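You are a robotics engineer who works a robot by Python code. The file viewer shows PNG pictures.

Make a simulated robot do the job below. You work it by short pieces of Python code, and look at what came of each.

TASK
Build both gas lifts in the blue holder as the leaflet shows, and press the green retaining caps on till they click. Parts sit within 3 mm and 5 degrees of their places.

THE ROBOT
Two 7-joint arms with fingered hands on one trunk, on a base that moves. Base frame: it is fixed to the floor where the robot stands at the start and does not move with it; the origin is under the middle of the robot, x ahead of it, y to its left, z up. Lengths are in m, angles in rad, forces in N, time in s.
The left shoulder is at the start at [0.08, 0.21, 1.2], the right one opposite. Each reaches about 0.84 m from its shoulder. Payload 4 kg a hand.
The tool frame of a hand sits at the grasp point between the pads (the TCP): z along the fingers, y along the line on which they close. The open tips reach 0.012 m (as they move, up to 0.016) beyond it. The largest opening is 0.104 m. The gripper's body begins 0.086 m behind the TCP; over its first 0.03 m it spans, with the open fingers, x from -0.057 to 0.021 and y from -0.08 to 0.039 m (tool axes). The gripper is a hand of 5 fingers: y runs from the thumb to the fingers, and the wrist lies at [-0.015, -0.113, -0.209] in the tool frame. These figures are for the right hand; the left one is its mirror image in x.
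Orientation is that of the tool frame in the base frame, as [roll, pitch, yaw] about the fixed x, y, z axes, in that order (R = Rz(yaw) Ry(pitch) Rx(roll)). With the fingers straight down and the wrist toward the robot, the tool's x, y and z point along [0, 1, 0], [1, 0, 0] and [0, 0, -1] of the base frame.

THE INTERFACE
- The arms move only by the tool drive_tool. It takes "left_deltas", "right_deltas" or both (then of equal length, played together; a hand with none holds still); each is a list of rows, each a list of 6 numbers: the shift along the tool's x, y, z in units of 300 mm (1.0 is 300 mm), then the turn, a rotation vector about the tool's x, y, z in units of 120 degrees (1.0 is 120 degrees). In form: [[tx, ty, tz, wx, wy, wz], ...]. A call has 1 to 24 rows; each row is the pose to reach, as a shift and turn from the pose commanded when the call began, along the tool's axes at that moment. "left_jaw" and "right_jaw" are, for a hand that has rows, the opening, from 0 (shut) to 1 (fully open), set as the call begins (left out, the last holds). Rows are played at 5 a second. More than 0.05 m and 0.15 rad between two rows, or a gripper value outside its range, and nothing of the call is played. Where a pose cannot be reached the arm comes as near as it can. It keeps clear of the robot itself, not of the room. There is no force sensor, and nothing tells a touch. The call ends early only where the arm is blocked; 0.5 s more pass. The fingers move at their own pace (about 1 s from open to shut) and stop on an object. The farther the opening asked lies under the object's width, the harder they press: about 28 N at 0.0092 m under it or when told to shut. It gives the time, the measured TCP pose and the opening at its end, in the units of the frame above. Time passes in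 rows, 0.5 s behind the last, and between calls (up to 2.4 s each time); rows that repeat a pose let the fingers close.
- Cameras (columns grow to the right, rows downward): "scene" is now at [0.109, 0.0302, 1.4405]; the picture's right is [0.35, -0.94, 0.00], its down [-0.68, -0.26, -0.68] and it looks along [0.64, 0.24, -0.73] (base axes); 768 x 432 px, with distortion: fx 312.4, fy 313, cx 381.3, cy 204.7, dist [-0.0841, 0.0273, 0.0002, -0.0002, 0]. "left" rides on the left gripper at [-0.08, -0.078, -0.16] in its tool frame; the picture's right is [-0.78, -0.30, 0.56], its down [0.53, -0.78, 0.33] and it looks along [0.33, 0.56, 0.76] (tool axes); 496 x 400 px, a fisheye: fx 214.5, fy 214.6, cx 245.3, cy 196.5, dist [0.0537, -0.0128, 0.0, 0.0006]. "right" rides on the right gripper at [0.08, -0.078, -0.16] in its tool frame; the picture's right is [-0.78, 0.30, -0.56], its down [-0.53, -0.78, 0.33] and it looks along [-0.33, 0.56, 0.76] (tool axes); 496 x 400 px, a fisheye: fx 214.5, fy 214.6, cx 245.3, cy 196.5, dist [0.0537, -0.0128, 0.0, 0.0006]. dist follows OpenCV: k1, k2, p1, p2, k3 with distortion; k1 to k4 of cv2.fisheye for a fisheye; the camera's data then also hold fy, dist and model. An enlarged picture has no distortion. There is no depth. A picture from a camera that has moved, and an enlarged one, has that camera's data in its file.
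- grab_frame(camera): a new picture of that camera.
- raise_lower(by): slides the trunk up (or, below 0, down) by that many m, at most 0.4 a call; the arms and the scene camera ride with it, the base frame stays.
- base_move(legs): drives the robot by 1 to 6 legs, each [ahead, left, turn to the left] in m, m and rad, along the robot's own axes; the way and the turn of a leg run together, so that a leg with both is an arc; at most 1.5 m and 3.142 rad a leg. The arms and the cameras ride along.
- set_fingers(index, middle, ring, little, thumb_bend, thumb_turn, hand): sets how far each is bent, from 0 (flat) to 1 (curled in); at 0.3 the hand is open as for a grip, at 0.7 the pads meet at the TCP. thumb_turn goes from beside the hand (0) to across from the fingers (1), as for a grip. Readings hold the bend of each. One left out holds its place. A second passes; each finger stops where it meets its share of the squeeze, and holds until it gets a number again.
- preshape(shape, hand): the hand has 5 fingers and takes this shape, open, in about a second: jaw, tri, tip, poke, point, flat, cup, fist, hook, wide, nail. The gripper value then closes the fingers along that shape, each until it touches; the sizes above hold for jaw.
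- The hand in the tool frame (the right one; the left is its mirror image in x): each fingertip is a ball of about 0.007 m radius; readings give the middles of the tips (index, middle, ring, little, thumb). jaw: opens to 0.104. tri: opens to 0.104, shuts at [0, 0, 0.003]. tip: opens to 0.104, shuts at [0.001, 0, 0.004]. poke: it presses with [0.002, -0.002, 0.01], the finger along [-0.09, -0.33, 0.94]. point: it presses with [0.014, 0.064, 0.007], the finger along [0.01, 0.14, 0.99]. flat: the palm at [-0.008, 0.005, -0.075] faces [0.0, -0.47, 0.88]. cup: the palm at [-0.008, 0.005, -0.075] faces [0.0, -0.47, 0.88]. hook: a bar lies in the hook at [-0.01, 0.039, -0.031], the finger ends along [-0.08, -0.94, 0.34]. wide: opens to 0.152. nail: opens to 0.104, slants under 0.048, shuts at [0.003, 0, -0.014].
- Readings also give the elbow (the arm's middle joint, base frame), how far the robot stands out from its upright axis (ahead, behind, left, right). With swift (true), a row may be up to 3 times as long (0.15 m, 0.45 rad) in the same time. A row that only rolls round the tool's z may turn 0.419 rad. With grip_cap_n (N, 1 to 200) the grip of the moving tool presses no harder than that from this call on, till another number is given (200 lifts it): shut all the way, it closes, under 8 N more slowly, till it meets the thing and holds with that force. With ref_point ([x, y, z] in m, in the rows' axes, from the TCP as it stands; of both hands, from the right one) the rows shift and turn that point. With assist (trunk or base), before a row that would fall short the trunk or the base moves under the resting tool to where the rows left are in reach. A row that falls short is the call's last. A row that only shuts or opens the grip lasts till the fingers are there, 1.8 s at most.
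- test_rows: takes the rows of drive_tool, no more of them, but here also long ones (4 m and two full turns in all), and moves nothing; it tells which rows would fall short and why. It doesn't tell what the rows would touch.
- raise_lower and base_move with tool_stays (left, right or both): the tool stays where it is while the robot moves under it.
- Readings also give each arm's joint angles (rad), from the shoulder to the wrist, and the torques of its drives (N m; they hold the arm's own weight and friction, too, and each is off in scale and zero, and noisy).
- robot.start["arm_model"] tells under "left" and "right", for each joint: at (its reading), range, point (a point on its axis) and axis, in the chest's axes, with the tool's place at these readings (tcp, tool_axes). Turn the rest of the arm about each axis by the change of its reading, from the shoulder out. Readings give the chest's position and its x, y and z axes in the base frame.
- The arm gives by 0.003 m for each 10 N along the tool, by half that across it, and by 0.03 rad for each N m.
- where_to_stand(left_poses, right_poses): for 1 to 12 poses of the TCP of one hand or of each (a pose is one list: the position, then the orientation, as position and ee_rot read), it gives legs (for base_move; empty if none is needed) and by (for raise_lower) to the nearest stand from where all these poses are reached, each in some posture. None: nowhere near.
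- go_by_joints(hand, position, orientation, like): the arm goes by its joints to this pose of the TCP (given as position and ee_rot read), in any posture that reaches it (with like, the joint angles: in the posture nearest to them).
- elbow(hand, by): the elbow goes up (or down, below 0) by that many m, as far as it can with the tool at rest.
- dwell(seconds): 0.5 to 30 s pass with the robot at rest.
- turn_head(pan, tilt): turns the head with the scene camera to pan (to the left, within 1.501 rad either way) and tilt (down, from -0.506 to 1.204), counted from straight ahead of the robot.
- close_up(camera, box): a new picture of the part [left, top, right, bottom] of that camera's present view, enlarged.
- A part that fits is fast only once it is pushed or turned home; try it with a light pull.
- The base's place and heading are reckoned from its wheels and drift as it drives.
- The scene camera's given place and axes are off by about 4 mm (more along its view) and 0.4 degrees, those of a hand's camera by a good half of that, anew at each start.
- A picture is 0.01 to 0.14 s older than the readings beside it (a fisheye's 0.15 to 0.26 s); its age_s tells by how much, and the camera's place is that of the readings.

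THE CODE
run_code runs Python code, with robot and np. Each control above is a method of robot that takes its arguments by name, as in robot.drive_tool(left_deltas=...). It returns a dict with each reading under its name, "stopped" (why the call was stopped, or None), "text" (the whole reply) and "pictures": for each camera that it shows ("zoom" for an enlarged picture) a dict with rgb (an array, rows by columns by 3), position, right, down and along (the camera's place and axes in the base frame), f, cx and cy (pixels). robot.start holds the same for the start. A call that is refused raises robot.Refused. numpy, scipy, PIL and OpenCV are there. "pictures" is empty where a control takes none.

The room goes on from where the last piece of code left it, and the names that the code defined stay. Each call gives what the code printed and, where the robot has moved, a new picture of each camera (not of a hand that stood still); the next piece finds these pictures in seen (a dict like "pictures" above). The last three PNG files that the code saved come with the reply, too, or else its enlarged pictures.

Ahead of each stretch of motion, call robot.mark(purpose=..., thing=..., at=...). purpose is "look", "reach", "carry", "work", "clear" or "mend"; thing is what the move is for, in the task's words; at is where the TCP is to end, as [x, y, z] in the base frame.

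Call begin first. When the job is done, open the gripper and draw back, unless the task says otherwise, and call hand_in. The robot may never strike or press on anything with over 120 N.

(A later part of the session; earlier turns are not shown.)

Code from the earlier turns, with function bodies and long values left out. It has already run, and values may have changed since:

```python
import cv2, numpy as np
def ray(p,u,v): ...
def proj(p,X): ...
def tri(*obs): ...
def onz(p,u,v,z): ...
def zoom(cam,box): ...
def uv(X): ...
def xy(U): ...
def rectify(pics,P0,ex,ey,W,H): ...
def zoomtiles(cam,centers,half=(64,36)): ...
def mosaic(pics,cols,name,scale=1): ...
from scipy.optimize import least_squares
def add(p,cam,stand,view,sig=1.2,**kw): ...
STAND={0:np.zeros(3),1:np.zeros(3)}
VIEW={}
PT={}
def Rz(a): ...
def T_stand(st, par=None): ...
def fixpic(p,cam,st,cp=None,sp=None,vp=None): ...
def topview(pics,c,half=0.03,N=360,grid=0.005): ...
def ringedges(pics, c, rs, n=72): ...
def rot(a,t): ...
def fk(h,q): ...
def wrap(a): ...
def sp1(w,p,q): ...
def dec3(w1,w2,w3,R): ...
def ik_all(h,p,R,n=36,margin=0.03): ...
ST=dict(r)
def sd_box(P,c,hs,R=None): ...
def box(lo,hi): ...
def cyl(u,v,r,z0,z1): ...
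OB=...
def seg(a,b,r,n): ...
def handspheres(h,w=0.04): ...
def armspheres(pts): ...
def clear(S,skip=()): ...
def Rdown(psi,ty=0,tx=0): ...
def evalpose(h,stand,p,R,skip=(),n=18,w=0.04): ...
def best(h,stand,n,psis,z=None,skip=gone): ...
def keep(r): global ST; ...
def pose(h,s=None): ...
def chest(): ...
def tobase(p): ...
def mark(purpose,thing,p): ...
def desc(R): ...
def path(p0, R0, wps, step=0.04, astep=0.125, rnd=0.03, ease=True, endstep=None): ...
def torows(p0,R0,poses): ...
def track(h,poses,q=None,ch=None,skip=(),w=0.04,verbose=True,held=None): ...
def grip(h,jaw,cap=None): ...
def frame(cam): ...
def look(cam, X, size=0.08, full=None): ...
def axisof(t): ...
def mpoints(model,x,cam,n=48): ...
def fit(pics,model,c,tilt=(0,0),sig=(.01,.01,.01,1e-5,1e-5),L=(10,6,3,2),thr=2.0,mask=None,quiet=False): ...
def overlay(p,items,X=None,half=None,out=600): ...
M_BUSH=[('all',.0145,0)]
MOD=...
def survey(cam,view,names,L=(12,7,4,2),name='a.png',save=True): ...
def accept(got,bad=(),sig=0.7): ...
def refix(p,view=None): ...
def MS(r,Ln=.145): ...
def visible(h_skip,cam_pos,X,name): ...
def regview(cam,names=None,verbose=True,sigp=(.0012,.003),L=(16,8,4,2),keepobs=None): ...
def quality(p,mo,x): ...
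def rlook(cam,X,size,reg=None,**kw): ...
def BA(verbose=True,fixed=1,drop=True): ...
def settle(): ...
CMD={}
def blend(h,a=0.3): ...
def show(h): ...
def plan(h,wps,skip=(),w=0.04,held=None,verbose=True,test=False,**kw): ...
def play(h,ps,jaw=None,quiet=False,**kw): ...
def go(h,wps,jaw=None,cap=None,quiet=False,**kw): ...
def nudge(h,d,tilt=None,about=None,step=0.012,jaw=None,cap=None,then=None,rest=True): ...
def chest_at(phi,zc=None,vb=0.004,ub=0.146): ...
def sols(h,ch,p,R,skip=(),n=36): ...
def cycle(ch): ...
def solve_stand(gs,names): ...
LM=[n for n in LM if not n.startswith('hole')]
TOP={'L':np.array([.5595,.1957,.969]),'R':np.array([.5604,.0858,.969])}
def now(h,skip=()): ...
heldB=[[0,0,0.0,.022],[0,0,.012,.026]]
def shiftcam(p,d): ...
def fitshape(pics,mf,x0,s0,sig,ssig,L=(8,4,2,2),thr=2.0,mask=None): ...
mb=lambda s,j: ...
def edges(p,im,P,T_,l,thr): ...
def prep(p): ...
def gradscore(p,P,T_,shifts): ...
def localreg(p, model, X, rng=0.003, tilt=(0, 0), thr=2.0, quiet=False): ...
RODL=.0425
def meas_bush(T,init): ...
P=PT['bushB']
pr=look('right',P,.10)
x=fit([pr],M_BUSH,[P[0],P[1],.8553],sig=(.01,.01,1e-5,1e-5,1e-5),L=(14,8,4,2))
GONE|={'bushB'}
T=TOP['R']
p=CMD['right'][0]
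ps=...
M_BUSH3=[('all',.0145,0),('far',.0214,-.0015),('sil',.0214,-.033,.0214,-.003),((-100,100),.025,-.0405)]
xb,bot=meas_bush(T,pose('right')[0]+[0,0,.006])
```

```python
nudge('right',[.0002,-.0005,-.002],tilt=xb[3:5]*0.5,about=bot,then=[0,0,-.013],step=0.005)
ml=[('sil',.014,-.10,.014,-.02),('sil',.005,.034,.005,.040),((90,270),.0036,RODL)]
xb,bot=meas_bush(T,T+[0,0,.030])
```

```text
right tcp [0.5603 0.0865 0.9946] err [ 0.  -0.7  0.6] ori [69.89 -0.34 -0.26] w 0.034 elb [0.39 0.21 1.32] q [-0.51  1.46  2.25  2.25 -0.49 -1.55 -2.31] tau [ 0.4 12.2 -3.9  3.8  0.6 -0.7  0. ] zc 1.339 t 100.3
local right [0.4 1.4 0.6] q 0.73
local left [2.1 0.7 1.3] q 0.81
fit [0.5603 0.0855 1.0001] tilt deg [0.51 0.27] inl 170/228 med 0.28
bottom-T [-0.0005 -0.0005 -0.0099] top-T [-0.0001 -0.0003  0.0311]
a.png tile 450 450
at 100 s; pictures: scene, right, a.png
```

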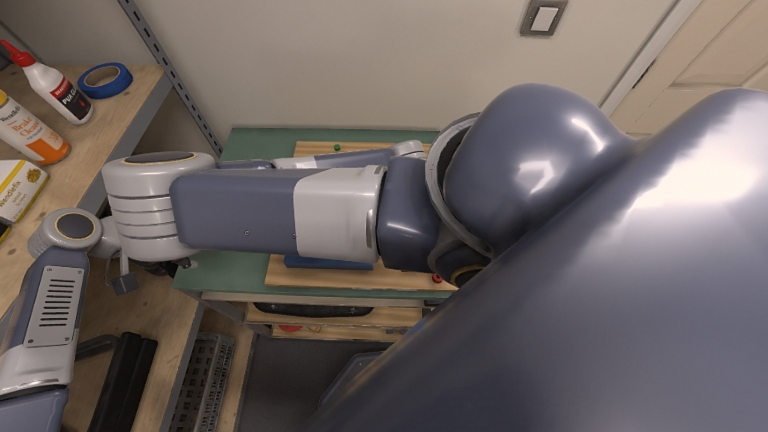

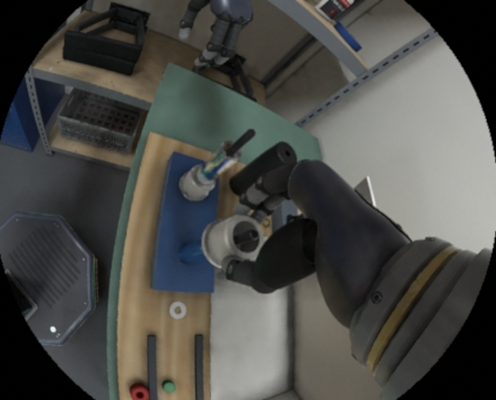

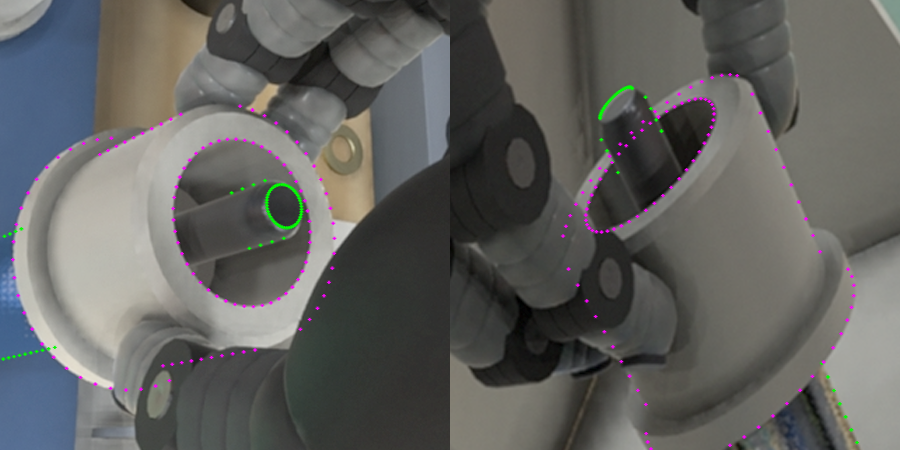

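```python
nudge('right',[0,0,-.050],step=0.015,rest=False)
mark("clear","white bush",[*T[:2],1.05])
grip('right',0.52)
P=PT['redB'];print(P)
mark("reach","red bumper",[P[0],P[1],.829])
ps=plan('right',[([T[0],T[1],1.125],None),([.87,.072,1.125],Rdown(80)),([P[0],P[1],1.02],None),([P[0],P[1],.875],None)],skip=('liftR',),w=0.055,test=True)
play('right',ps,jaw=0.46);now('right');blend('right',.4)
ps=plan('right',[([P[0],P[1],.8285],None)],w=0.05,test=True)
M_RED2=[('all',.0057,0),('far',.0135,-.0015),('sil',.0135,-.014,.0135,-.002),('near',.0135,-.0145)]
settle();pr=look('right',P,.07);x=fit([pr],M_RED2,P,sig=(.01,.01,1e-5,1e-5,1e-5),L=(18,10,4,2))
pl=look('left',[.56,.14,.9],.2);psn=look('scene',[.56,.14,.9],.2)
mosaic([overlay(pr,[(M_RED2,x)],out=400),overlay(pl,[],out=400),overlay(psn,[],out=400)],3,'a.png')
```

```text
right tcp [0.5605 0.0876 0.9417] err [ 0.2  0.3 -2.3] ori [69.89 -0.34 -0.26] w 0.0337 elb [0.4  0.2  1.29] q [-0.49  1.35  2.39  2.12 -0.35 -1.49 -2.37] tau [ 0.1 11.8 -3.6  4.6  0.6 -0.7  0. ] zc 1.339 t 101.6
right tcp [0.5604 0.0875 0.9421] err [ 0.1  0.2 -1.9] ori [69.89 -0.34 -0.26] w 0.0534 elb [0.39 0.2  1.29] q [-0.49  1.35  2.39  2.12 -0.36 -1.49 -2.36] tau [ 0.3 11.5 -3.6  4.4  0.5 -0.7  0. ] zc 1.339 t 103.1
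[[0.0095, 0.0337, 0.004], [-0.0093, 0.0339, 0.0041], [-0.0247, -0.0063, -0.0565], [-0.037, -0.0061, -0.063], [-0.0006, -0.0351, 0.0028]]
[0.881  0.0719 0.832 ]
rows 21 maxerr 0.0000 arm 0.062 screen hand 0.026 screen held 9.000 None end q [ 0.57  1.18  1.9   0.51 -0.94 -1.19 -1.9 ] elbow [0.622 0.027 1.229]
every row is in reach
right tcp [0.8797 0.0708 0.8739] err [-1.3 -1.1 -1.1] ori [80.22  0.11 -0.09] w 0.0474 elb [0.62 0.03 1.23] q [ 0.56  1.17  1.87  0.54 -0.91 -1.21 -1.92] tau [-0.2 19.8 -2.   0.5  0.8 -0.5 -0. ] zc 1.338 t 108.5
arm clearance now 0.059 screen
rows 2 maxerr 0.0000 arm 0.032 screen hand 0.037 screen held 9.000 None end q [ 0.71  1.07  1.83  0.23 -0.95 -1.06 -1.83] elbow [ 0.623 -0.013  1.197]
every row is in reach
fit [0.8785 0.0727 0.832 ] tilt deg [ 0. -0.] inl 46/96 med 0.90
a.png tile 400 400
at 109 s; pictures: scene, right, a.png
```

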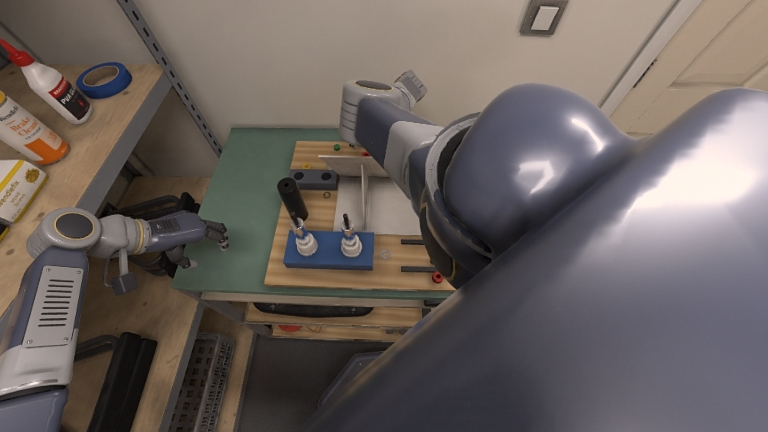

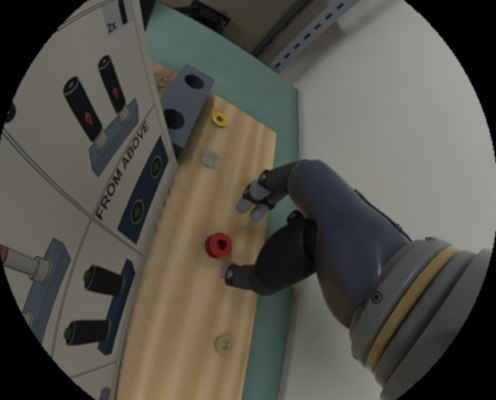

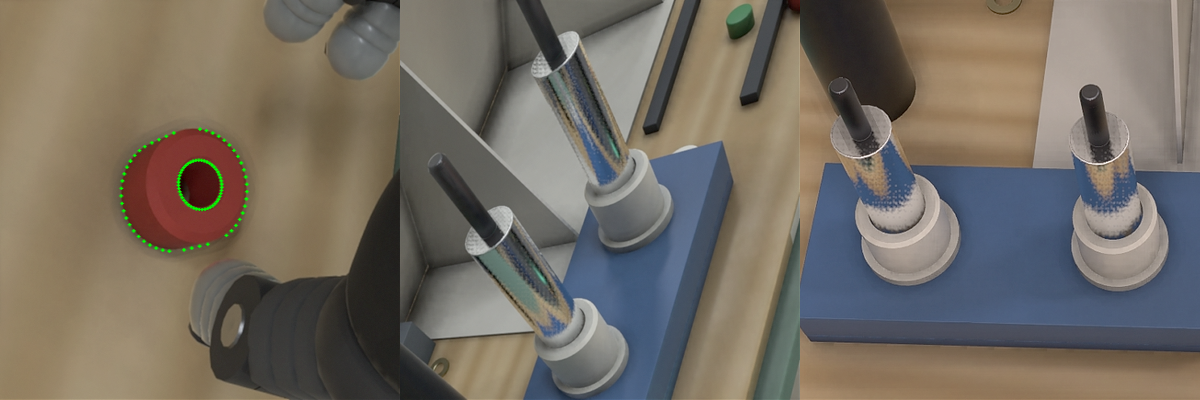

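```python
MOD['redB']=M_RED2;MOD['redA']=M_RED2
g=survey('right','r5',['swB','wC','brB','redB'],L=(18,10,4,2),name='a.png');accept(g);BA();print(STAND[2],VIEW['r5'],VIEW['r4'],VIEW['r3'],PT['redB'])
pr=refix(pr);x=fit([pr],M_RED2,PT['redB'],sig=(.01,.01,1e-5,1e-5,1e-5),L=(18,10,4,2));print(pose('right')[0],CMD['right'][0])
```

```text
swB [-3.3  2.5 -0. ]; wC [-1.9 -0.5 -0. ]; brB [-1.8 -1.4 -0. ]; redB [-2.5  0.8 -0. ]; 
a.png tile 300 300
BA rms 0.37 outliers [('l0', 'wD')]
{'scene': array([-1.3,  0.9,  0.3, -7.9, -3.7, -3.9]), 'left': array([-2. ,  2.2, -3.5,  2.8,  0.4, -3.5]), 'right': array([-0.4, -0.9,  0.6, -0.3, -0.9, -1.8])} holes [0.5586 0.1969 0.8489] [0.56   0.0868 0.8487] wA [0.5605 0.0012 0.8165] swB [ 0.9142 -0.0323  0.8164]
[ 0.0014  0.0035 -0.0188] [ 0.0009  0.0004 -0.0009 -0.0005  0.0004 -0.0005] [ 0.0001 -0.0004  0.0001  0.0002  0.0003  0.0002] [-0.0011 -0.0001  0.0001 -0.0001 -0.0005  0.0002] [0.8802 0.0724 0.8313]
fit [0.879  0.0729 0.8313] tilt deg [ 0. -0.] inl 45/96 med 1.25
[0.8796 0.0708 0.8736] [0.8805 0.0715 0.8746]
at 109 s; pictures: a.png
```

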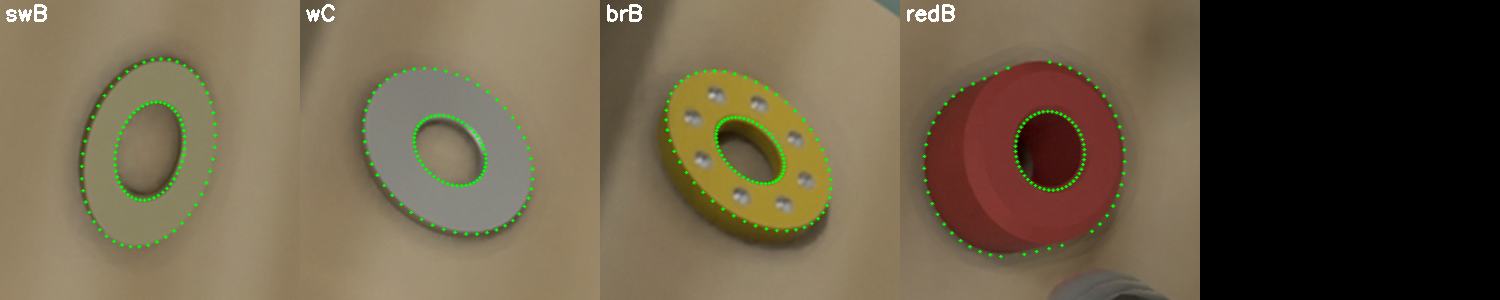

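```python
go('right',[([.8802,.0728,.829],Rdown(80))],step=0.02);now('right')
grip('right',0.0,cap=10)
mark("carry","red bumper",[*TOP['L'][:2],.985])
LM.remove('redB')
go('right',[([.880,.0728,.90],None)],step=0.025);settle()
tp,tR=pose('right');pr=look('right',tp,.07)
mred=lambda s,j:[('all',s[0],0),((120,240),s[1],-.0015),('sil',s[1],-.013,s[1],-.003),((-70,70),s[1],-s[2])]
xr=fitshape([pr],mred,[*(tp+[0,0,.003]),0,0],[.0057,.0135,.0145],(.01,.01,.0005,.02,.02),(.0005,.001,.002),L=(18,10,4,2,2));print(tR.T@(xr[:3]-tp))
mosaic([overlay(pr,[(mred(xr[5:],0),xr)],out=500)],1,'a.png')
```

```text
right tcp [0.8811 0.0716 0.8299] err [ 0.9 -1.2  0.9] ori [80.39  0.17 -0.15] w 0.0474 elb [ 0.62 -0.01  1.19] q [ 0.7   1.07  1.82  0.25 -0.92 -1.08 -1.84] tau [-0.2 19.6  0.   0.3  0.7 -0.2 -0. ] zc 1.338 t 110.0
arm clearance now 0.031 screen
right tcp [0.8788 0.0711 0.8286] err [-1.4 -1.7 -0.4] ori [80.16  0.06 -0.15] w 0.0168 elb [ 0.62 -0.01  1.2 ] q [ 0.7   1.07  1.82  0.26 -0.92 -1.08 -1.85] tau [-0.3 19.4 -0.1  0.2  0.7 -0.3 -0.1] zc 1.338 t 111.7
[[0.0096, 0.013, 0.0047], [-0.0082, 0.0158, 0.0042], [-0.0252, -0.0071, -0.0553], [-0.0369, -0.009, -0.0618], [-0.0001, -0.02, 0.0024]]
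right tcp [0.8802 0.0719 0.9007] err [ 0.2 -0.9  0.7] ori [80.16  0.06 -0.26] w 0.016 elb [0.62 0.04 1.25] q [ 0.51  1.23  1.9   0.65 -0.93 -1.26 -1.93] tau [ 0.7 19.3 -3.   0.1  0.6 -0.3  0.1] zc 1.338 t 113.1
fit [0.8807 0.0726 0.9034] [-2.11 -0.82] shape [ 5.39 13.51 14.82] inl 77/81
[-0.0001  0.0007 -0.003 ]
a.png tile 500 500
at 114 s; pictures: scene, right, a.png
```

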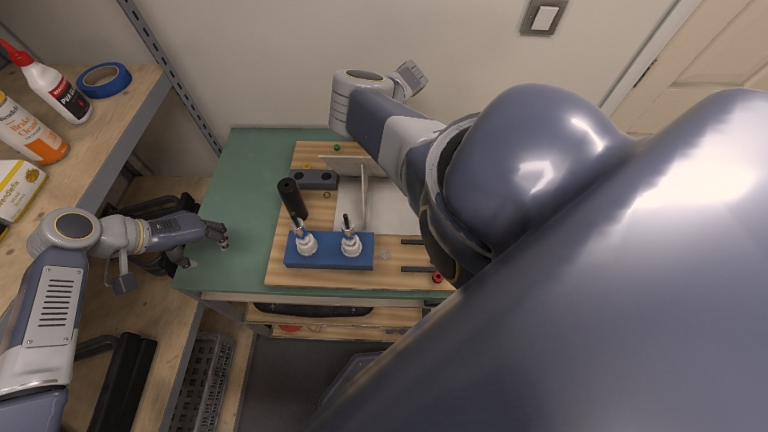

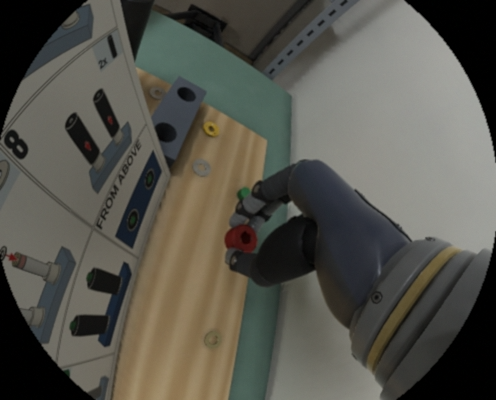

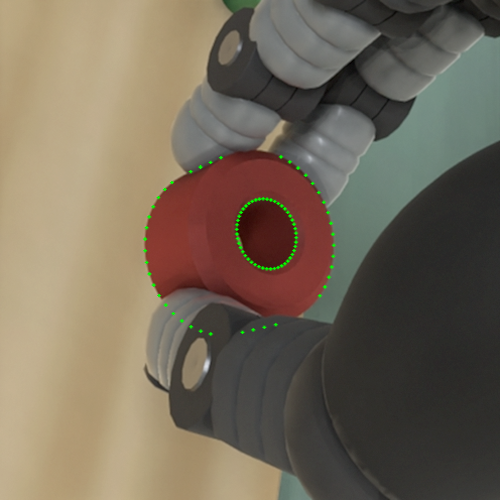

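```python
T=TOP['L'];p=CMD['right'][0]
ps=plan('right',[([p[0]-.01,p[1],1.125],None),([.58,.185,1.125],Rdown(70)),([T[0],T[1]+.002,1.075],None),([T[0],T[1]+.002,1.031],None)],skip=('liftL',),w=0.03,held=[[0,0,.005,.016]])
play('right',ps);settle()
M_RED3=[('all',.0054,0),((120,240),.0135,-.0015),('sil',.0135,-.013,.0135,-.003),((-70,70),.0135,-.0148)]
m_hand=[((-100,100),.0139,0),('sil',.014,-.06,.014,-.004),('sil',.005,.005,.005,.02)]
m_side=[((-130,130),.0139,0),('sil',.014,-.03,.014,-.004),('sil',.005,.006,.005,.038)]
def meas(cams,T,model,init,statics,h_bot=0.0,tilt=(0,0),sig=(.005,.005,.005,.05,.05),L=(14,8,4,2,2),zc=.03,half=.035,out=450,size=.09,rng=.003):
    ps=[localreg(look(c,T+[0,0,zc],size),m,T,rng=rng) for c,m in zip(cams,statics)]
    x=fit(ps,model,init,tilt=tilt,sig=sig,L=L)
    bot=x[:3]-axisof(x[3:5])*h_bot;print('bottom - rod tip (mm)',np.round((bot-T-[0,0,RODL])*1000,2))
    ms=model if isinstance(model[0],list) else [model]*len(ps)
    mosaic([overlay(q,[(m,[*T,0,0]),(mo,x)],T+[0,0,zc],half,out=out) for q,m,mo in zip(ps,statics,ms)],len(ps),'a.png')
    return x,bot,ps
xr,bot,pp=meas(['right','left'],T,M_RED3,pose('right')[0]+[0,0,.003],[m_hand,m_side],.016,zc=.035,out=550)
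```

```text
rows 18 maxerr 0.0001 arm 0.090 screen hand 0.036 screen held 0.025 screen end q [-0.9   1.57  2.01  2.11 -0.65 -1.25 -1.78] elbow [0.275 0.193 1.347]
right tcp [0.5569 0.1981 1.0319] err [-2.6  0.4  0.9] ori [69.89  0.    0.21] w 0.0149 elb [0.27 0.2  1.35] q [-0.89  1.56  2.03  2.11 -0.62 -1.26 -1.79] tau [ 0.7 12.2 -5.1  2.1  0.8 -0.2 -0. ] zc 1.345 t 118.2
local right [ 0.6 -0.   0.3] q 0.78
local left [ 0.6  0.8 -0.2] q 0.81
fit [0.5593 0.1964 1.0351] tilt deg [ 0.54 -0.89] inl 109/180 med 0.31
bottom - rod tip (mm) [-0.32  0.97  7.61]
a.png tile 550 550
at 119 s; pictures: scene, right, a.png
```

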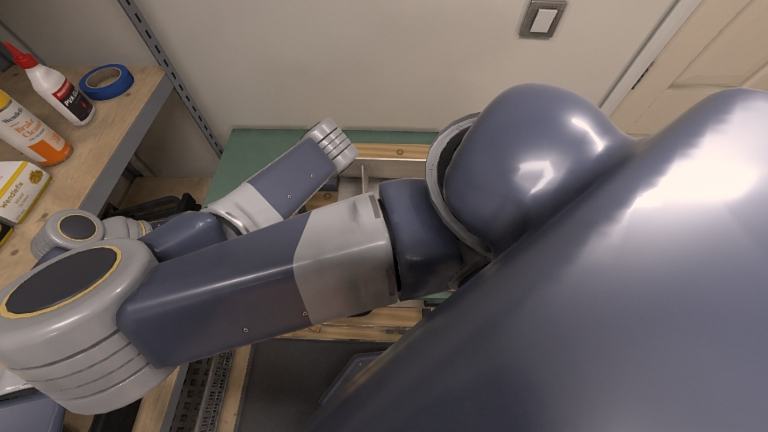

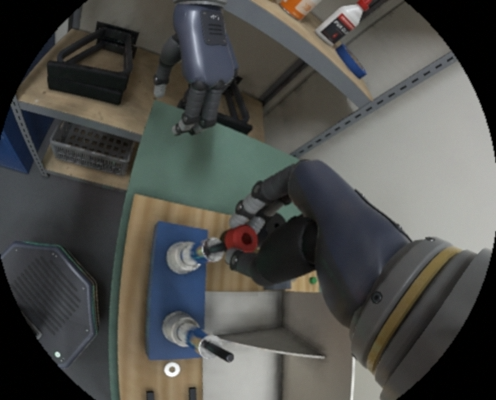

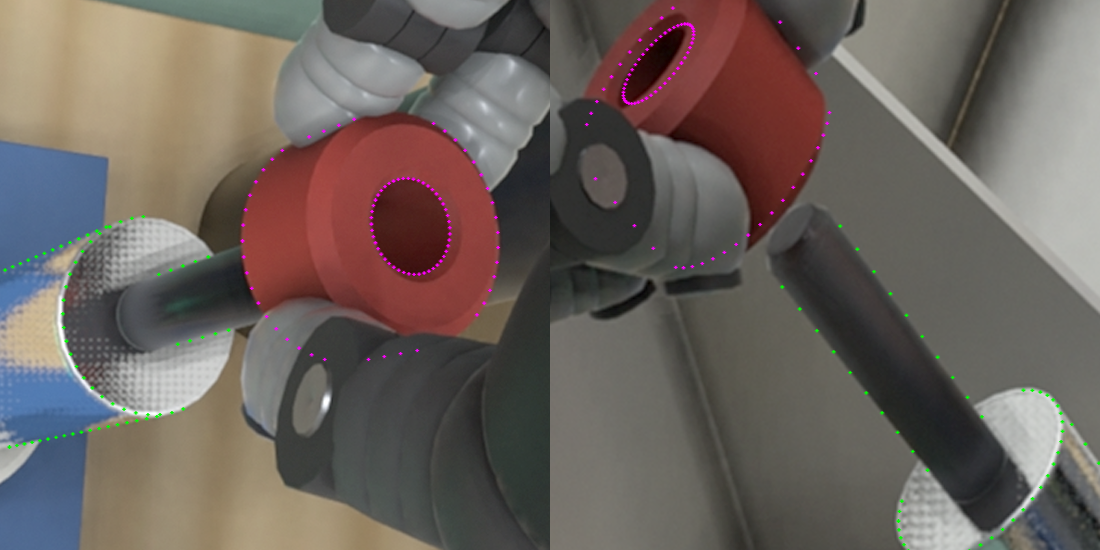

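```python
MR_hand=[('all',.0054,-.001),((120,240),.0135,-.0015),((-80,60),.0135,-.0148)]
MR_side=[((100,260),.0054,-.001),((90,270),.0122,0),((-20,90),.0135,-.0015),((-20,90),.0122,0),('sil',.0135,-.014,.0135,-.003),((0,85),.0135,-.0148)]
def fitbest(ps,model,init,n=7,spread=.0015,**kw):
    rs=np.random.RandomState(0);best=None;ms=model if isinstance(model[0],list) else [model]*len(ps)
    for k in range(n):
        x=fit(ps,model,np.array(init)+(rs.randn(3)*spread if k else 0),quiet=True,**kw)
        s=sum(gradscore(p,*mpoints(m,x,p['position']),np.zeros((1,2)))[0] for p,m in zip(ps,ms))
        if best is None or s>best[0]: best=(s,x)
    x=best[1];print('fit',x[:3],'tilt',np.round(np.degrees(x[3:]),1),'score %.2f'%best[0],'q',[round(quality(p,m,x),2) for p,m in zip(ps,ms)]);return x
def meas(cams,T,model,init,statics,h_bot=0.0,tilt=(0,0),sig=(.005,.005,.005,.05,.05),L=(8,4,2,2),zc=.035,half=.035,out=450,size=.09,rng=.003,ps=None,n=7,spread=.0015):
    if ps is None: ps=[localreg(look(c,T+[0,0,zc],size),m,T,rng=rng) for c,m in zip(cams,statics)]
    x=fitbest(ps,model,init,n=n,spread=spread,tilt=tilt,sig=sig,L=L)
    bot=x[:3]-axisof(x[3:5])*h_bot;print('bottom - rod tip (mm)',np.round((bot-T-[0,0,RODL])*1000,2))
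    ms=model if isinstance(model[0],list) else [model]*len(ps)
    mosaic([overlay(q,[(m,[*T,0,0]),(mo,x)],T+[0,0,zc],half,out=out) for q,m,mo in zip(ps,statics,ms)],len(ps),'a.png')
    return x,bot,ps
xr,bot,pp=meas(['right','left'],T,[MR_hand,MR_side],xr[:3],[m_hand,m_side],.016,zc=.045,half=.035,out=500,ps=pp)
```

```text
fit [0.5594 0.1965 1.0358] tilt [2.6 0.6] score 4.28 q [np.float64(0.85), np.float64(0.41)]
bottom - rod tip (mm) [-0.78  0.61  8.34]
a.png tile 500 500
at 119 s; pictures: a.png
```

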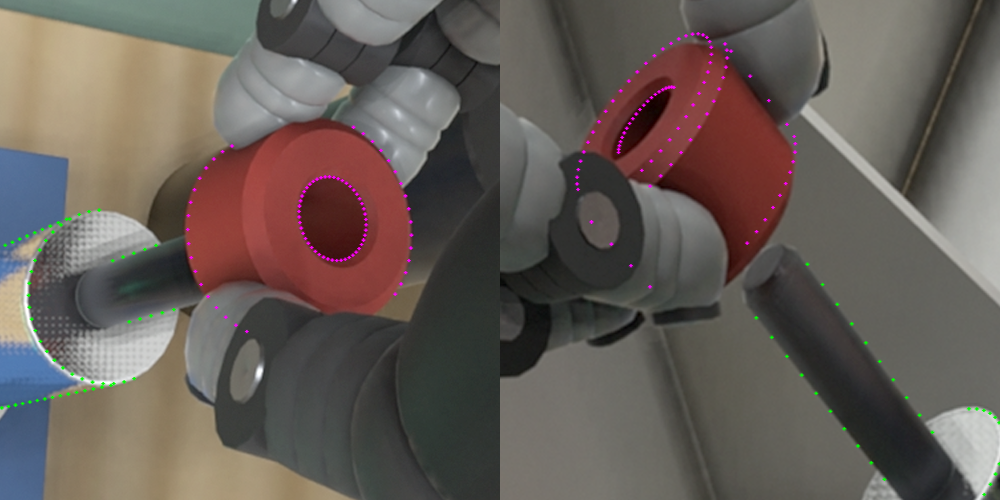

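```python
def fitj(pics,model,c,tilt=(0,0),sig=(.005,.005,.005,.05,.05),L=(8,4,2,2),thr=2.0,ssc=0.02,sc0=None):
    n=len(pics);models=model if isinstance(model[0],list) else [model]*n
    x0=np.array([*c,*tilt]+[0]*n,float);x=x0.copy();sg=np.array([*sig]+[ssc]*n);ims=[prep(p) for p in pics]
    def pts(x,j):
        P,T_=mpoints(models[j],x,pics[j]['position']);return x[:3]+(P-x[:3])*(1+x[5+j]),T_
    for l in L:
        D=[edges(p,im,*pts(x,j),l,thr) for j,(p,im) in enumerate(zip(pics,ims))]
        res=lambda x:np.concatenate([(((proj(pics[j],pts(x,j)[0])-tq)*nr).sum(1))[ok] for j,(tq,nr,ok) in enumerate(D)]+[(x-x0)/sg])
        x=least_squares(res,x,loss='cauchy',f_scale=max(0.6,l/4),x_scale=[1e-3]*3+[1e-2]*(2+n)).x
    s=[gradscore(p,*pts(x,j),np.zeros((1,2)))[0] for j,p in enumerate(pics)]
    return x,s,[pts(x,j)[0] for j in range(n)]
def meas(cams,T,model,init,statics,h_bot=0.0,tilt=(0,0),sig=(.005,.005,.005,.05,.05),L=(8,4,2,2),zc=.04,half=.032,out=450,size=.09,rng=.003,ps=None,n=8,spread=.0015):
    if ps is None: ps=[localreg(look(c,T+[0,0,zc],size),m,T,rng=rng) for c,m in zip(cams,statics)]
    rs=np.random.RandomState(0)
    x,s,P=max((fitj(ps,model,np.array(init)+(rs.randn(3)*spread if k else 0),tilt=tilt,sig=sig,L=L) for k in range(n)),key=lambda r:sum(r[1]))
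    bot=x[:3]-axisof(x[3:5])*h_bot;print('fit',x[:3],'tilt',np.round(np.degrees(x[3:5]),1),'scale',np.round(x[5:],3),'score',np.round(s,2),'| bottom - rod tip (mm)',np.round((bot-T-[0,0,RODL])*1000,2))
    mosaic([overlay(q,[(m,[*T,0,0]),(None,Pj)],T+[0,0,zc],half,out=out) for q,m,Pj in zip(ps,statics,P)],len(ps),'a.png')
    return x,bot,ps
xr,bot,pp=meas(['right','left'],T,[MR_hand,MR_side],xr[:3]-[0,0,.002],[m_hand,m_side],.016,zc=.045,out=500,ps=pp)
```

```text
fit [0.5614 0.1973 1.033 ] tilt [3.5 1.3] scale [ 0.03  -0.008] score [3.12 1.4 ] | bottom - rod tip (mm) [0.88 1.19 5.58]
a.png tile 500 500
at 119 s; pictures: a.png
```

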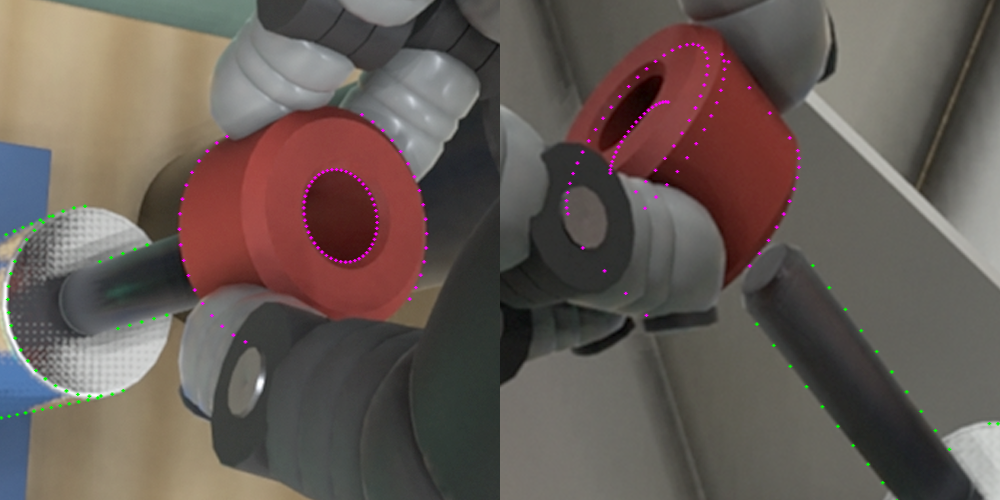

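```python
def mred(s,j):
    r,H,rh=s
    if j==0: return [('all',rh,-.001),((120,240),r,-.0015),((-80,60),r,-H+.0015),((-60,60),r,-.0015)]
    return [('all',rh,-.001),((90,230),r-.0015,0),((-20,90),r,-.0015),('sil',r,-.013,r,-.003),((0,85),r,-H+.0015)]
for z0,H in ((1.0355,.018),(1.035,.017),(1.0355,.019)):
    xr=fitshape(pp,mred,[.5595,.1964,z0,0,0],[.0135,H,.0054],(.005,.005,.005,.05,.05),(.001,.002,.0005),L=(6,4,2,2),thr=1.2)
    print((xr[:3]-axisof(xr[3:5])*xr[6]-T-[0,0,RODL])*1000)
mosaic([overlay(q,[(mred(xr[5:],j),xr)],T+[0,0,.055],.022,out=500) for j,q in enumerate(pp)],2,'a.png')
```

```text
fit [0.5593 0.1964 1.036 ] [-0.04 -1.5 ] shape [13.17 18.33  5.36] inl 116/168
[-0.1673  1.201   6.2119]
fit [0.5595 0.1965 1.0359] [0.74 0.15] shape [13.   18.39  5.4 ] inl 118/151
[-0.2554  0.7466  5.9905]
fit [0.5593 0.1964 1.036 ] [-0.16 -1.59] shape [13.19 18.32  5.35] inl 122/167
[-0.1311  1.2387  6.2196]
a.png tile 500 500
at 119 s; pictures: a.png
```

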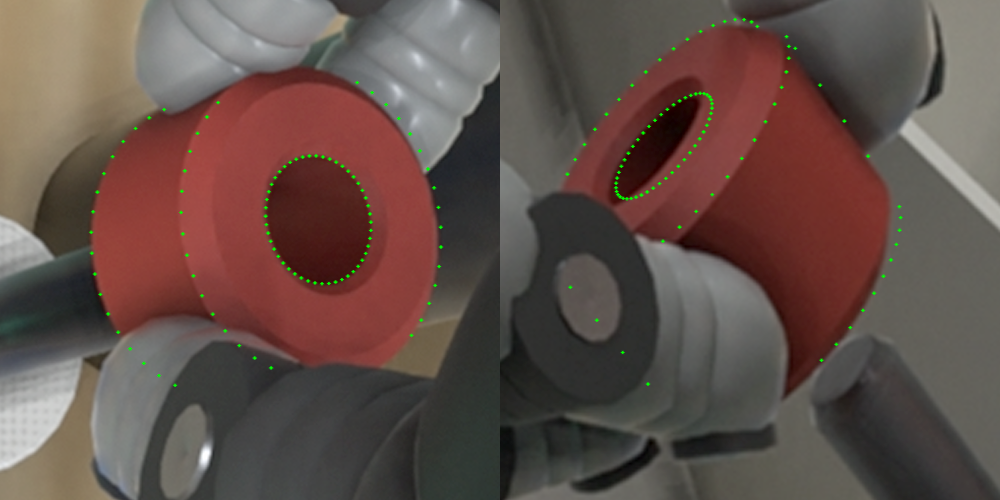

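```python
MR_hand=mred([.013,.018,.0054],0);MR_side=mred([.013,.018,.0054],1)
nudge('right',[0,-.0011,-.003],then=[0,0,-.014],step=0.005)
xr,bot,pp=meas(['right','left'],T,[MR_hand,MR_side],xr[:3]-[0,.001,.017],[m_hand[:2],m_side[:2]+[('sil',.005,.006,.005,.022)]],.018,zc=.035,out=400,n=4)
```

```text
right tcp [0.5586 0.1964 1.014 ] err [-0.9 -0.2  0. ] ori [69.9   0.11  0.21] w 0.0149 elb [0.27 0.2  1.33] q [-0.88  1.51  2.07  2.09 -0.56 -1.26 -1.81] tau [ 0.4 12.6 -5.3  3.   0.7 -0.1  0. ] zc 1.345 t 120.5
local right [1.4 1.7 1.1] q 0.66
local left [ 0.7  0.9 -0.1] q 0.78
fit [0.5593 0.195  1.0183] tilt [-0.2  1. ] scale [ 0.007 -0.04 ] score [2.84 1.87] | bottom - rod tip (mm) [ -0.12  -0.97 -11.2 ]
a.png tile 400 400
at 121 s; pictures: scene, right, a.png
```

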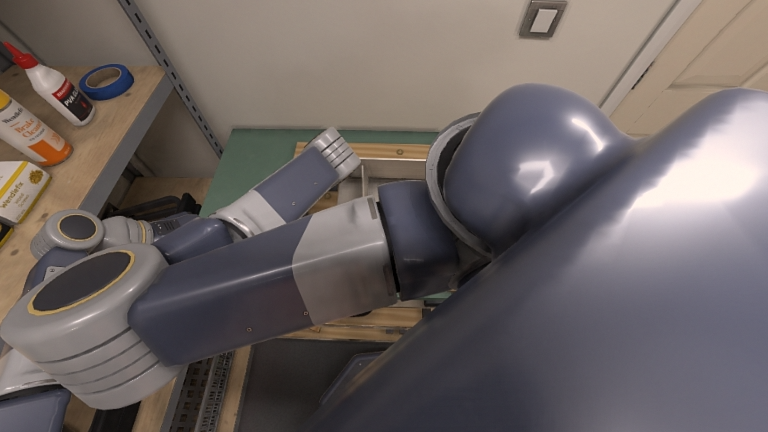

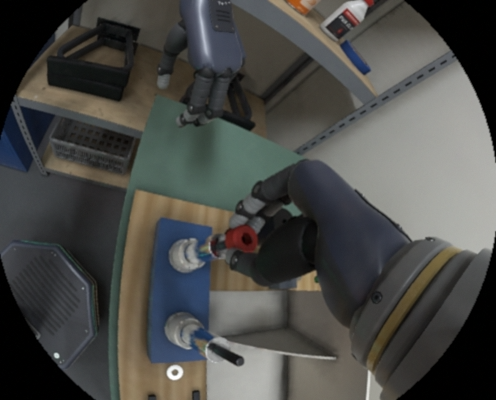

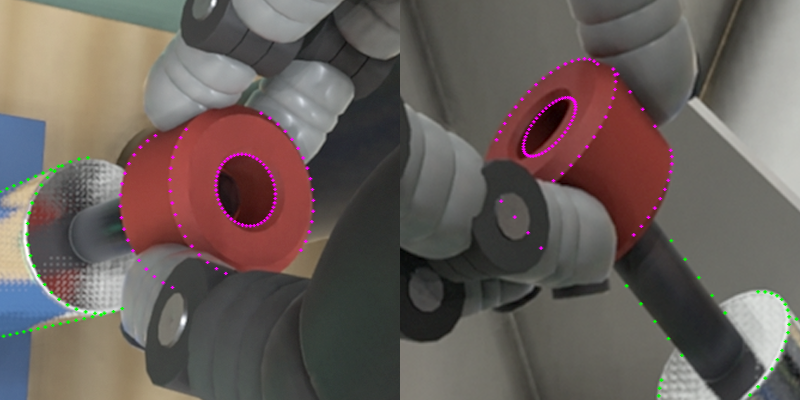

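```python
nudge('right',[0,0,-.0305],step=0.012,rest=False)
mark("clear","red bumper",[*T[:2],1.06])
grip('right',0.42)
go('right',[([T[0],T[1],1.06],None)])
OB['liftL']=cyl(.5595,.1957,.016,.8,1.012);OB['liftR']=cyl(.5604,.0858,.016,.8,1.012)
def seqL(ch,q0,verbose=True):
    cur=CMD['left'];q=track('left',[cur]*1,q=q0,ch=ch,verbose=False)[-1][4]
    def pick(n,psi,z,hi=1.08,ty=0,sk=()):
        P=PT[n];return (n,[(cur[0]*[1,1,0]+[0,0,hi],None),([P[0],P[1],hi],Rdown(psi,ty)),([P[0],P[1],z],None)],('liftL','liftR','stand')+sk)
    def put(k,psi=-70,hi=1.08,z=.985):
        return ('put'+k,[(cur[0]*[1,1,0]+[0,0,hi],None),([*TOP[k][:2],hi],Rdown(psi)),([*TOP[k][:2],z],None)],('liftL','liftR','stand','tubeB'))
    for f in [lambda:pick('redA',-80,.829),lambda:put('R'),lambda:pick('wA',-20,.81),lambda:put('L'),lambda:pick('wB',-90,.815,ty=-20),lambda:pick('brB',-70,.81,1.12),lambda:pick('wC',-85,.81,1.12),lambda:pick('wD',-90,.81),lambda:put('L'),
              lambda:pick('tubeB',-50,.945,1.13,sk=('tubeB',)),lambda:put('R',hi=1.23),lambda:pick('swB',-50,.81,1.13,sk=('tubeB',)),lambda:put('L',hi=1.13),lambda:pick('capB',-50,.82,1.13)]:
        n,w,sk=f();pp=path(*cur,w);o=track('left',pp,q=q,ch=ch,skip=sk+tuple(GONE),w=0.035,verbose=False);q=o[-1][4];cur=pp[-1]
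        print('  %-6s err %.3f'%(n,max(x[0] for x in o)),'arm %.3f %s'%min(x[1] for x in o),'hand %.3f %s'%min(x[2] for x in o),np.round(q,1),np.round(o[-1][5],2))
q0=np.array([1.5,.5,-1.1,1.75,1.0,-1.7,-1.2])
for phi,vb,zc in ((-25,0.04,1.30),(-45,0.0,1.34)):
    print(phi,vb,zc);seqL(chest_at(phi,zc,vb,0.148),q0)
```

```text
right tcp [0.5603 0.1973 0.9848] err [0.8 0.7 1.3] ori [69.9   0.11  0.21] w 0.0149 elb [0.28 0.2  1.31] q [-0.86  1.43  2.15  2.02 -0.46 -1.23 -1.85] tau [ 0.6 12.9 -5.6  3.6  0.6 -0.   0.1] zc 1.349 t 121.9
right tcp [0.5605 0.1973 0.9849] err [1.  0.7 1.4] ori [69.9   0.11  0.21] w 0.0426 elb [0.28 0.2  1.31] q [-0.86  1.43  2.15  2.02 -0.46 -1.23 -1.85] tau [ 0.4 12.6 -5.3  3.4  0.7 -0.2  0. ] zc 1.349 t 123.6
[[0.0095, 0.0293, 0.0043], [-0.0088, 0.0295, 0.0041], [-0.0245, -0.0058, -0.0555], [-0.0367, -0.0074, -0.0626], [-0.0003, -0.0296, 0.0029]]
right tcp [0.5599 0.196  1.0606] err [0.4 0.3 0.6] ori [69.9   0.11  0.21] w 0.0426 elb [0.27 0.2  1.37] q [-0.9   1.63  1.93  2.15 -0.74 -1.3  -1.76] tau [ 0.6 11.9 -4.9  1.6  0.8 -0.2 -0. ] zc 1.341 t 124.8
-25 0.04 1.3
  redA   err 0.106 arm 0.094 screen hand 0.079 butR [ 1.   0.4 -1.8  1.6  0.5 -0.9 -0.2] [0.4  0.27 1.03]
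  putR   err 0.000 arm 0.092 screen hand 0.029 screen [ 1.7  0.2 -1.4  2.1  0.8 -1.8 -0.8] [0.31 0.25 1.01]
  wA     err 0.000 arm 0.121 holder hand -0.013 holder [ 1.5  0.6 -2.3  1.8 -0.2 -1.1  1.1] [0.38 0.34 1.05]
  putL   err 0.000 arm 0.138 screen hand -0.013 holder [ 1.9  0.3 -1.1  2.1  1.  -2.  -1.1] [0.3  0.26 1.01]
  wB     err 0.000 arm -0.059 screen hand -0.042 screen [-0.1  0.9 -0.9  0.5  1.5 -1.  -0.9] [0.51 0.09 1.1 ]
  brB    err 0.003 arm -0.058 screen hand -0.046 screen [ 0.8  1.1 -0.7  0.   1.4 -1.2 -1.8] [0.55 0.29 1.14]
  wC     err 0.016 arm 0.075 tubeA hand 0.021 screen [ 0.6  1.1 -0.7  0.   1.4 -1.2 -1.9] [0.56 0.26 1.15]
  wD     err 0.009 arm 0.081 screen hand 0.020 tubeA [ 1.1  0.8 -0.9  0.6  1.3 -1.5 -1.9] [0.46 0.34 1.09]
  putL   err 0.000 arm 0.093 tubeA hand 0.020 tubeA [ 1.8  0.3 -1.   2.1  1.  -2.  -1.1] [0.3  0.26 1.01]
  tubeB  err 0.000 arm 0.058 screen hand 0.037 screen [-0.   1.3 -0.8  0.1  1.1 -0.8 -0.5] [0.57 0.07 1.21]
  putR   err 0.000 arm 0.067 screen hand 0.029 screen [ 1.7  0.2 -1.3  2.1  0.8 -1.8 -0.8] [0.31 0.24 1.  ]
  swB    err 0.023 arm -0.026 screen hand 0.030 screen [ 0.2  1.1 -0.7  0.   1.3 -0.6 -1. ] [0.56 0.15 1.15]
  putL   err 0.015 arm -0.014 screen hand 0.036 screen [ 1.8  0.3 -1.   2.1  1.  -2.  -1.1] [0.3  0.26 1.01]
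  capB   err 0.013 arm 0.058 screen hand 0.037 screen [ 0.6  1.1 -0.7  0.   1.4 -0.8 -1.4] [0.56 0.24 1.15]
-45 0.0 1.34
  redA   err 0.154 arm 0.102 screen hand 0.079 butR [-0.9 -0.5  0.6  1.8  0.6 -0.8 -0.5] [0.35 0.25 1.09]
  putR   err 0.002 arm 0.103 screen hand 0.029 screen [-0.1 -0.3  1.2  2.1  1.  -1.8 -1.2] [0.27 0.15 1.06]
  wA     err 0.006 arm 0.121 holder hand -0.013 holder [-0.3 -0.6  0.3  1.8 -0.2 -0.6  0.6] [0.25 0.25 1.11]
  putL   err 0.008 arm 0.138 screen hand -0.013 holder [-0.4 -0.5  1.7  1.9  1.2 -1.8 -1.4] [0.27 0.22 1.08]
  wB     err 0.087 arm -0.057 screen hand -0.042 screen [-1.9 -0.5  1.6  1.2  1.2 -0.9 -0.8] [0.47 0.17 1.08]
  brB    err 0.085 arm -0.046 screen hand -0.046 screen [-1.8 -1.   2.5  0.   1.3 -1.2 -2. ] [0.55 0.22 1.17]
  wC     err 0.028 arm 0.067 screen hand 0.021 screen [-1.9 -1.   1.6  0.1  2.2 -1.2 -2.1] [0.57 0.22 1.19]
  wD     err 0.020 arm 0.074 screen hand 0.020 tubeA [-1.6 -0.9  2.3  0.2  1.3 -1.5 -2.3] [0.51 0.25 1.15]
  putL   err 0.000 arm 0.089 tubeA hand 0.020 tubeA [-0.4 -0.4  1.8  1.9  1.1 -1.9 -1.4] [0.29 0.19 1.07]
  tubeB  err 0.118 arm 0.042 screen hand 0.037 screen [-1.9 -1.   1.6  1.2  1.1 -0.7 -0. ] [0.57 0.23 1.19]
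  putR   err 0.136 arm 0.064 screen hand 0.029 screen [-0.1 -0.3  1.2  2.1  1.  -1.8 -1.2] [0.27 0.15 1.06]
  swB    err 0.073 arm -0.023 screen hand 0.030 screen [-1.9 -0.9  1.7  0.7  1.6 -0.5 -0.9] [0.55 0.21 1.15]
  putL   err 0.067 arm -0.011 screen hand 0.036 screen [-0.4 -0.5  1.8  1.9  1.2 -1.9 -1.4] [0.28 0.2  1.07]
  capB   err 0.027 arm 0.060 screen hand 0.037 screen [-1.9 -1.   1.6  0.2  2.2 -0.8 -1.6] [0.57 0.22 1.19]
at 125 s; pictures: scene, right
```

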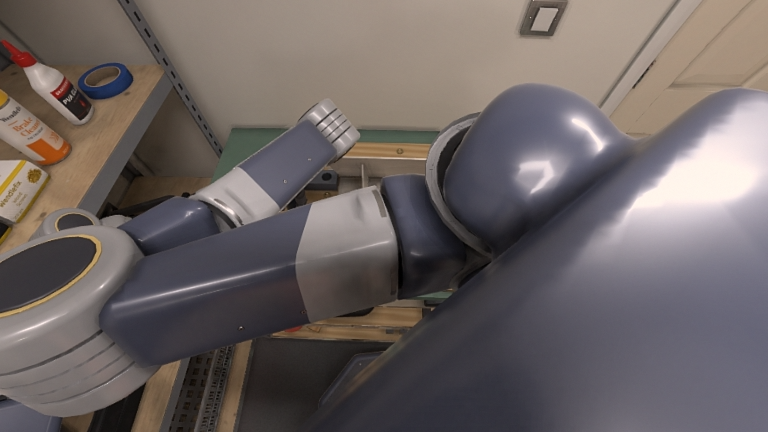

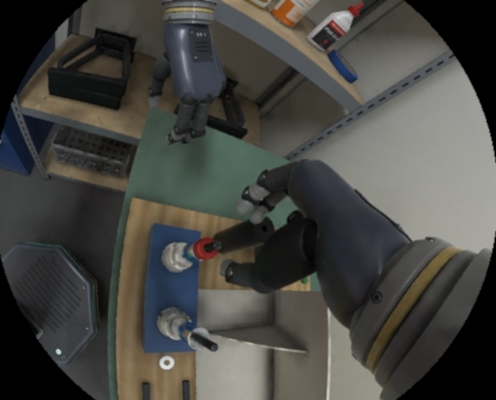

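```python
def seqL(ch,q0):
    cur=(np.array([.47,.25,1.08]),Rdown(-60));q=track('left',[cur]*3,q=q0,ch=ch,verbose=False)[-1][4]
    def pick(n,psi,z,hi=1.06,ty=0,sk=(),via=[]):
        P=PT[n];return (n,[(cur[0]*[1,1,0]+[0,0,hi],None)]+via+[([P[0],P[1],hi],Rdown(psi,ty)),([P[0],P[1],z],None)],('liftL','liftR')+sk)
    def put(k,psi=-70,hi=1.06,z=.99,via=[]):
        return ('put'+k,[(cur[0]*[1,1,0]+[0,0,hi],None)]+via+[([*TOP[k][:2],hi],Rdown(psi)),([*TOP[k][:2],z],None)],('liftL','liftR','tubeB','tubeA','stand'))
    for f in [lambda:pick('redA',-80,.829),lambda:put('R'),lambda:pick('wA',0,.815),lambda:put('L'),lambda:pick('brA',-80,.815),lambda:put('R'),lambda:pick('brB',-70,.815,1.1),lambda:put('L',hi=1.1),lambda:pick('wC',-70,.815,1.1),lambda:put('L',hi=1.1),lambda:pick('wD',-90,.815,1.1),lambda:put('L',hi=1.1),
              lambda:pick('tubeA',-70,.945,1.1,sk=('tubeA',)),lambda:put('L',hi=1.17),lambda:pick('tubeB',-50,.945,1.13,sk=('tubeB',)),lambda:put('R',hi=1.23),lambda:pick('capB',-40,.825,1.13)]:
        n,w,sk=f();pp=path(*cur,w);o=track('left',pp,q=q,ch=ch,skip=sk+tuple(GONE),w=0.035,verbose=False);q=o[-1][4];cur=pp[-1]
        print('  %-6s err %.3f'%(n,max(x[0] for x in o)),'arm %.3f %s'%min(x[1] for x in o),'hand %.3f %s'%min(x[2] for x in o),np.round(q,1),np.round(o[-1][5],2))
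q0=np.array([1.4,.9,-1.3,2.0,1.2,-1.6,-.7])
for phi,vb,zc in ((-17,0.02,1.24),):
    print(phi,vb,zc);seqL(chest_at(phi,zc,vb,0.152),q0)
# which way does a tilt about the tool's y move the left wrist?
print(Rdown(-90,20)@np.array([.015,-.113,-.209]))
```

```text
-17 0.02 1.24
  redA   err 0.011 arm 0.082 screen hand 0.079 butR [ 0.7  0.7 -1.7  1.7  0.7 -1.   0. ] [0.46 0.28 1.01]
  putR   err 0.000 arm 0.080 screen hand 0.028 screen [ 1.3  0.7 -1.3  2.2  1.2 -1.6 -0.4] [0.37 0.37 1.02]
  wA     err 0.000 arm 0.116 screen hand -0.024 holder [ 0.7  1.  -2.1  1.9  0.2 -1.5  1.9] [0.53 0.3  1.09]
  putL   err 0.000 arm 0.083 shelf hand -0.022 holder [ 1.8  1.  -1.4  2.1  1.6 -1.5 -0.7] [0.3  0.45 1.08]
  brA    err 0.000 arm 0.050 screen hand 0.036 screen [ 0.2  1.  -1.8  1.5  0.8 -0.7  0.4] [0.54 0.2  1.08]
  putR   err 0.000 arm 0.050 screen hand 0.028 screen [ 1.4  1.1 -1.5  2.2  1.4 -1.3 -0.3] [0.39 0.44 1.1 ]
  brB    err 0.000 arm 0.083 tubeA hand 0.008 stand [ 0.7  1.1 -1.1  0.2  1.7 -1.2 -1.7] [0.53 0.32 1.11]
  putL   err 0.000 arm 0.082 shelf hand 0.035 screen [ 1.8  1.  -1.4  2.1  1.5 -1.5 -0.7] [0.3  0.44 1.07]
  wC     err 0.000 arm 0.055 tubeA hand 0.013 stand [ 0.7  1.1 -1.1  0.4  1.7 -1.1 -1.5] [0.53 0.31 1.1 ]
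  putL   err 0.000 arm 0.085 shelf hand 0.024 screen [ 1.8  0.9 -1.4  2.1  1.5 -1.5 -0.7] [0.3  0.43 1.06]
  wD     err 0.000 arm 0.087 shelf hand -0.026 stand [ 1.1  1.  -1.2  0.7  1.6 -1.4 -1.7] [0.46 0.38 1.07]
  putL   err 0.000 arm 0.086 shelf hand 0.035 screen [ 1.7  0.9 -1.3  2.1  1.5 -1.6 -0.7] [0.3  0.43 1.06]
  tubeA  err 0.000 arm 0.088 shelf hand 0.037 screen [ 1.5  1.  -1.3  1.6  1.5 -1.5 -1. ] [0.36 0.43 1.07]
  putL   err 0.000 arm 0.081 shelf hand 0.035 screen [ 1.7  0.9 -1.3  2.1  1.5 -1.6 -0.7] [0.3  0.42 1.05]
  tubeB  err 0.003 arm 0.046 screen hand 0.038 screen [-0.2  1.4 -1.2  0.   1.4 -0.8 -0.5] [0.56 0.07 1.19]
  putR   err 0.016 arm 0.061 screen hand 0.028 screen [ 1.4  0.9 -1.4  2.2  1.3 -1.5 -0.3] [0.38 0.41 1.05]
  capB   err 0.000 arm 0.062 tubeA hand 0.031 screen [ 0.5  1.1 -1.   0.2  1.4 -0.8 -1. ] [0.55 0.27 1.1 ]
[-0.0574  0.113   0.2015]
at 125 s; pictures: none, as the robot has not moved
```

```python
P=PT['swB'];print(P)
mark("reach","small washer",[P[0],P[1],.81])
keep(robot.preshape(shape='nail',hand='right'));print(ST['right_fingertips'],ST['right_bend'],ST['right_grip_width'])
for psi in (15,30,45,60):
    plan('right',[([.58,.18,1.125],None),([.89,-.025,1.125],Rdown(psi)),([P[0],P[1],1.02],None),([P[0],P[1],.81],None)],w=0.035)
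# first stretch of the way, fingers closing to the pinch width on the way
ps=plan('right',[([.58,.18,1.125],None),([.89,-.025,1.125],Rdown(45)),([P[0],P[1],1.02],None),([P[0],P[1],.86],None)],w=0.035,test=True)
pl=look('left',pose('right')[0]+[0,0,.04],.2);mosaic([overlay(pl,[],out=600)],1,'a.png')
```

```text
[ 0.9142 -0.0323  0.8164]
[[0.0001, 0.0593, 0.0015], [-0.0086, -0.0039, -0.0441], [-0.0248, -0.0067, -0.0552], [-0.0365, -0.0081, -0.0617], [0.0002, -0.059, 0.0021]] [0.3, 0.91, 0.95, 0.96, 0.33, 0.97] 0.0992
rows 21 maxerr 0.0001 arm -0.000 screen hand 0.036 screen held 9.000 None end q [ 0.47  1.04  1.96  0.74 -0.64 -0.56 -1.3 ] elbow [0.595 0.042 1.195]
rows 21 maxerr 0.0001 arm 0.010 screen hand 0.036 screen held 9.000 None end q [ 0.6   1.05  1.96  0.64 -0.68 -0.71 -1.54] elbow [0.611 0.014 1.197]
rows 21 maxerr 0.0001 arm 0.018 screen hand 0.022 tubeB held 9.000 None end q [ 0.74  1.04  1.92  0.46 -0.79 -0.83 -1.67] elbow [ 0.622 -0.022  1.195]
rows 21 maxerr 0.0001 arm 0.008 tubeB hand 0.010 tubeB held 9.000 None end q [ 0.98  1.01  1.81  0.09 -0.96 -0.9  -1.67] elbow [ 0.626 -0.083  1.186]
rows 20 maxerr 0.0001 arm 0.050 screen hand 0.036 screen held 9.000 None end q [ 0.62  1.15  1.93  0.71 -0.77 -0.96 -1.7 ] elbow [0.626 0.013 1.225]
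every row is in reach
a.png tile 600 600
at 126 s; pictures: scene, right, a.png
```

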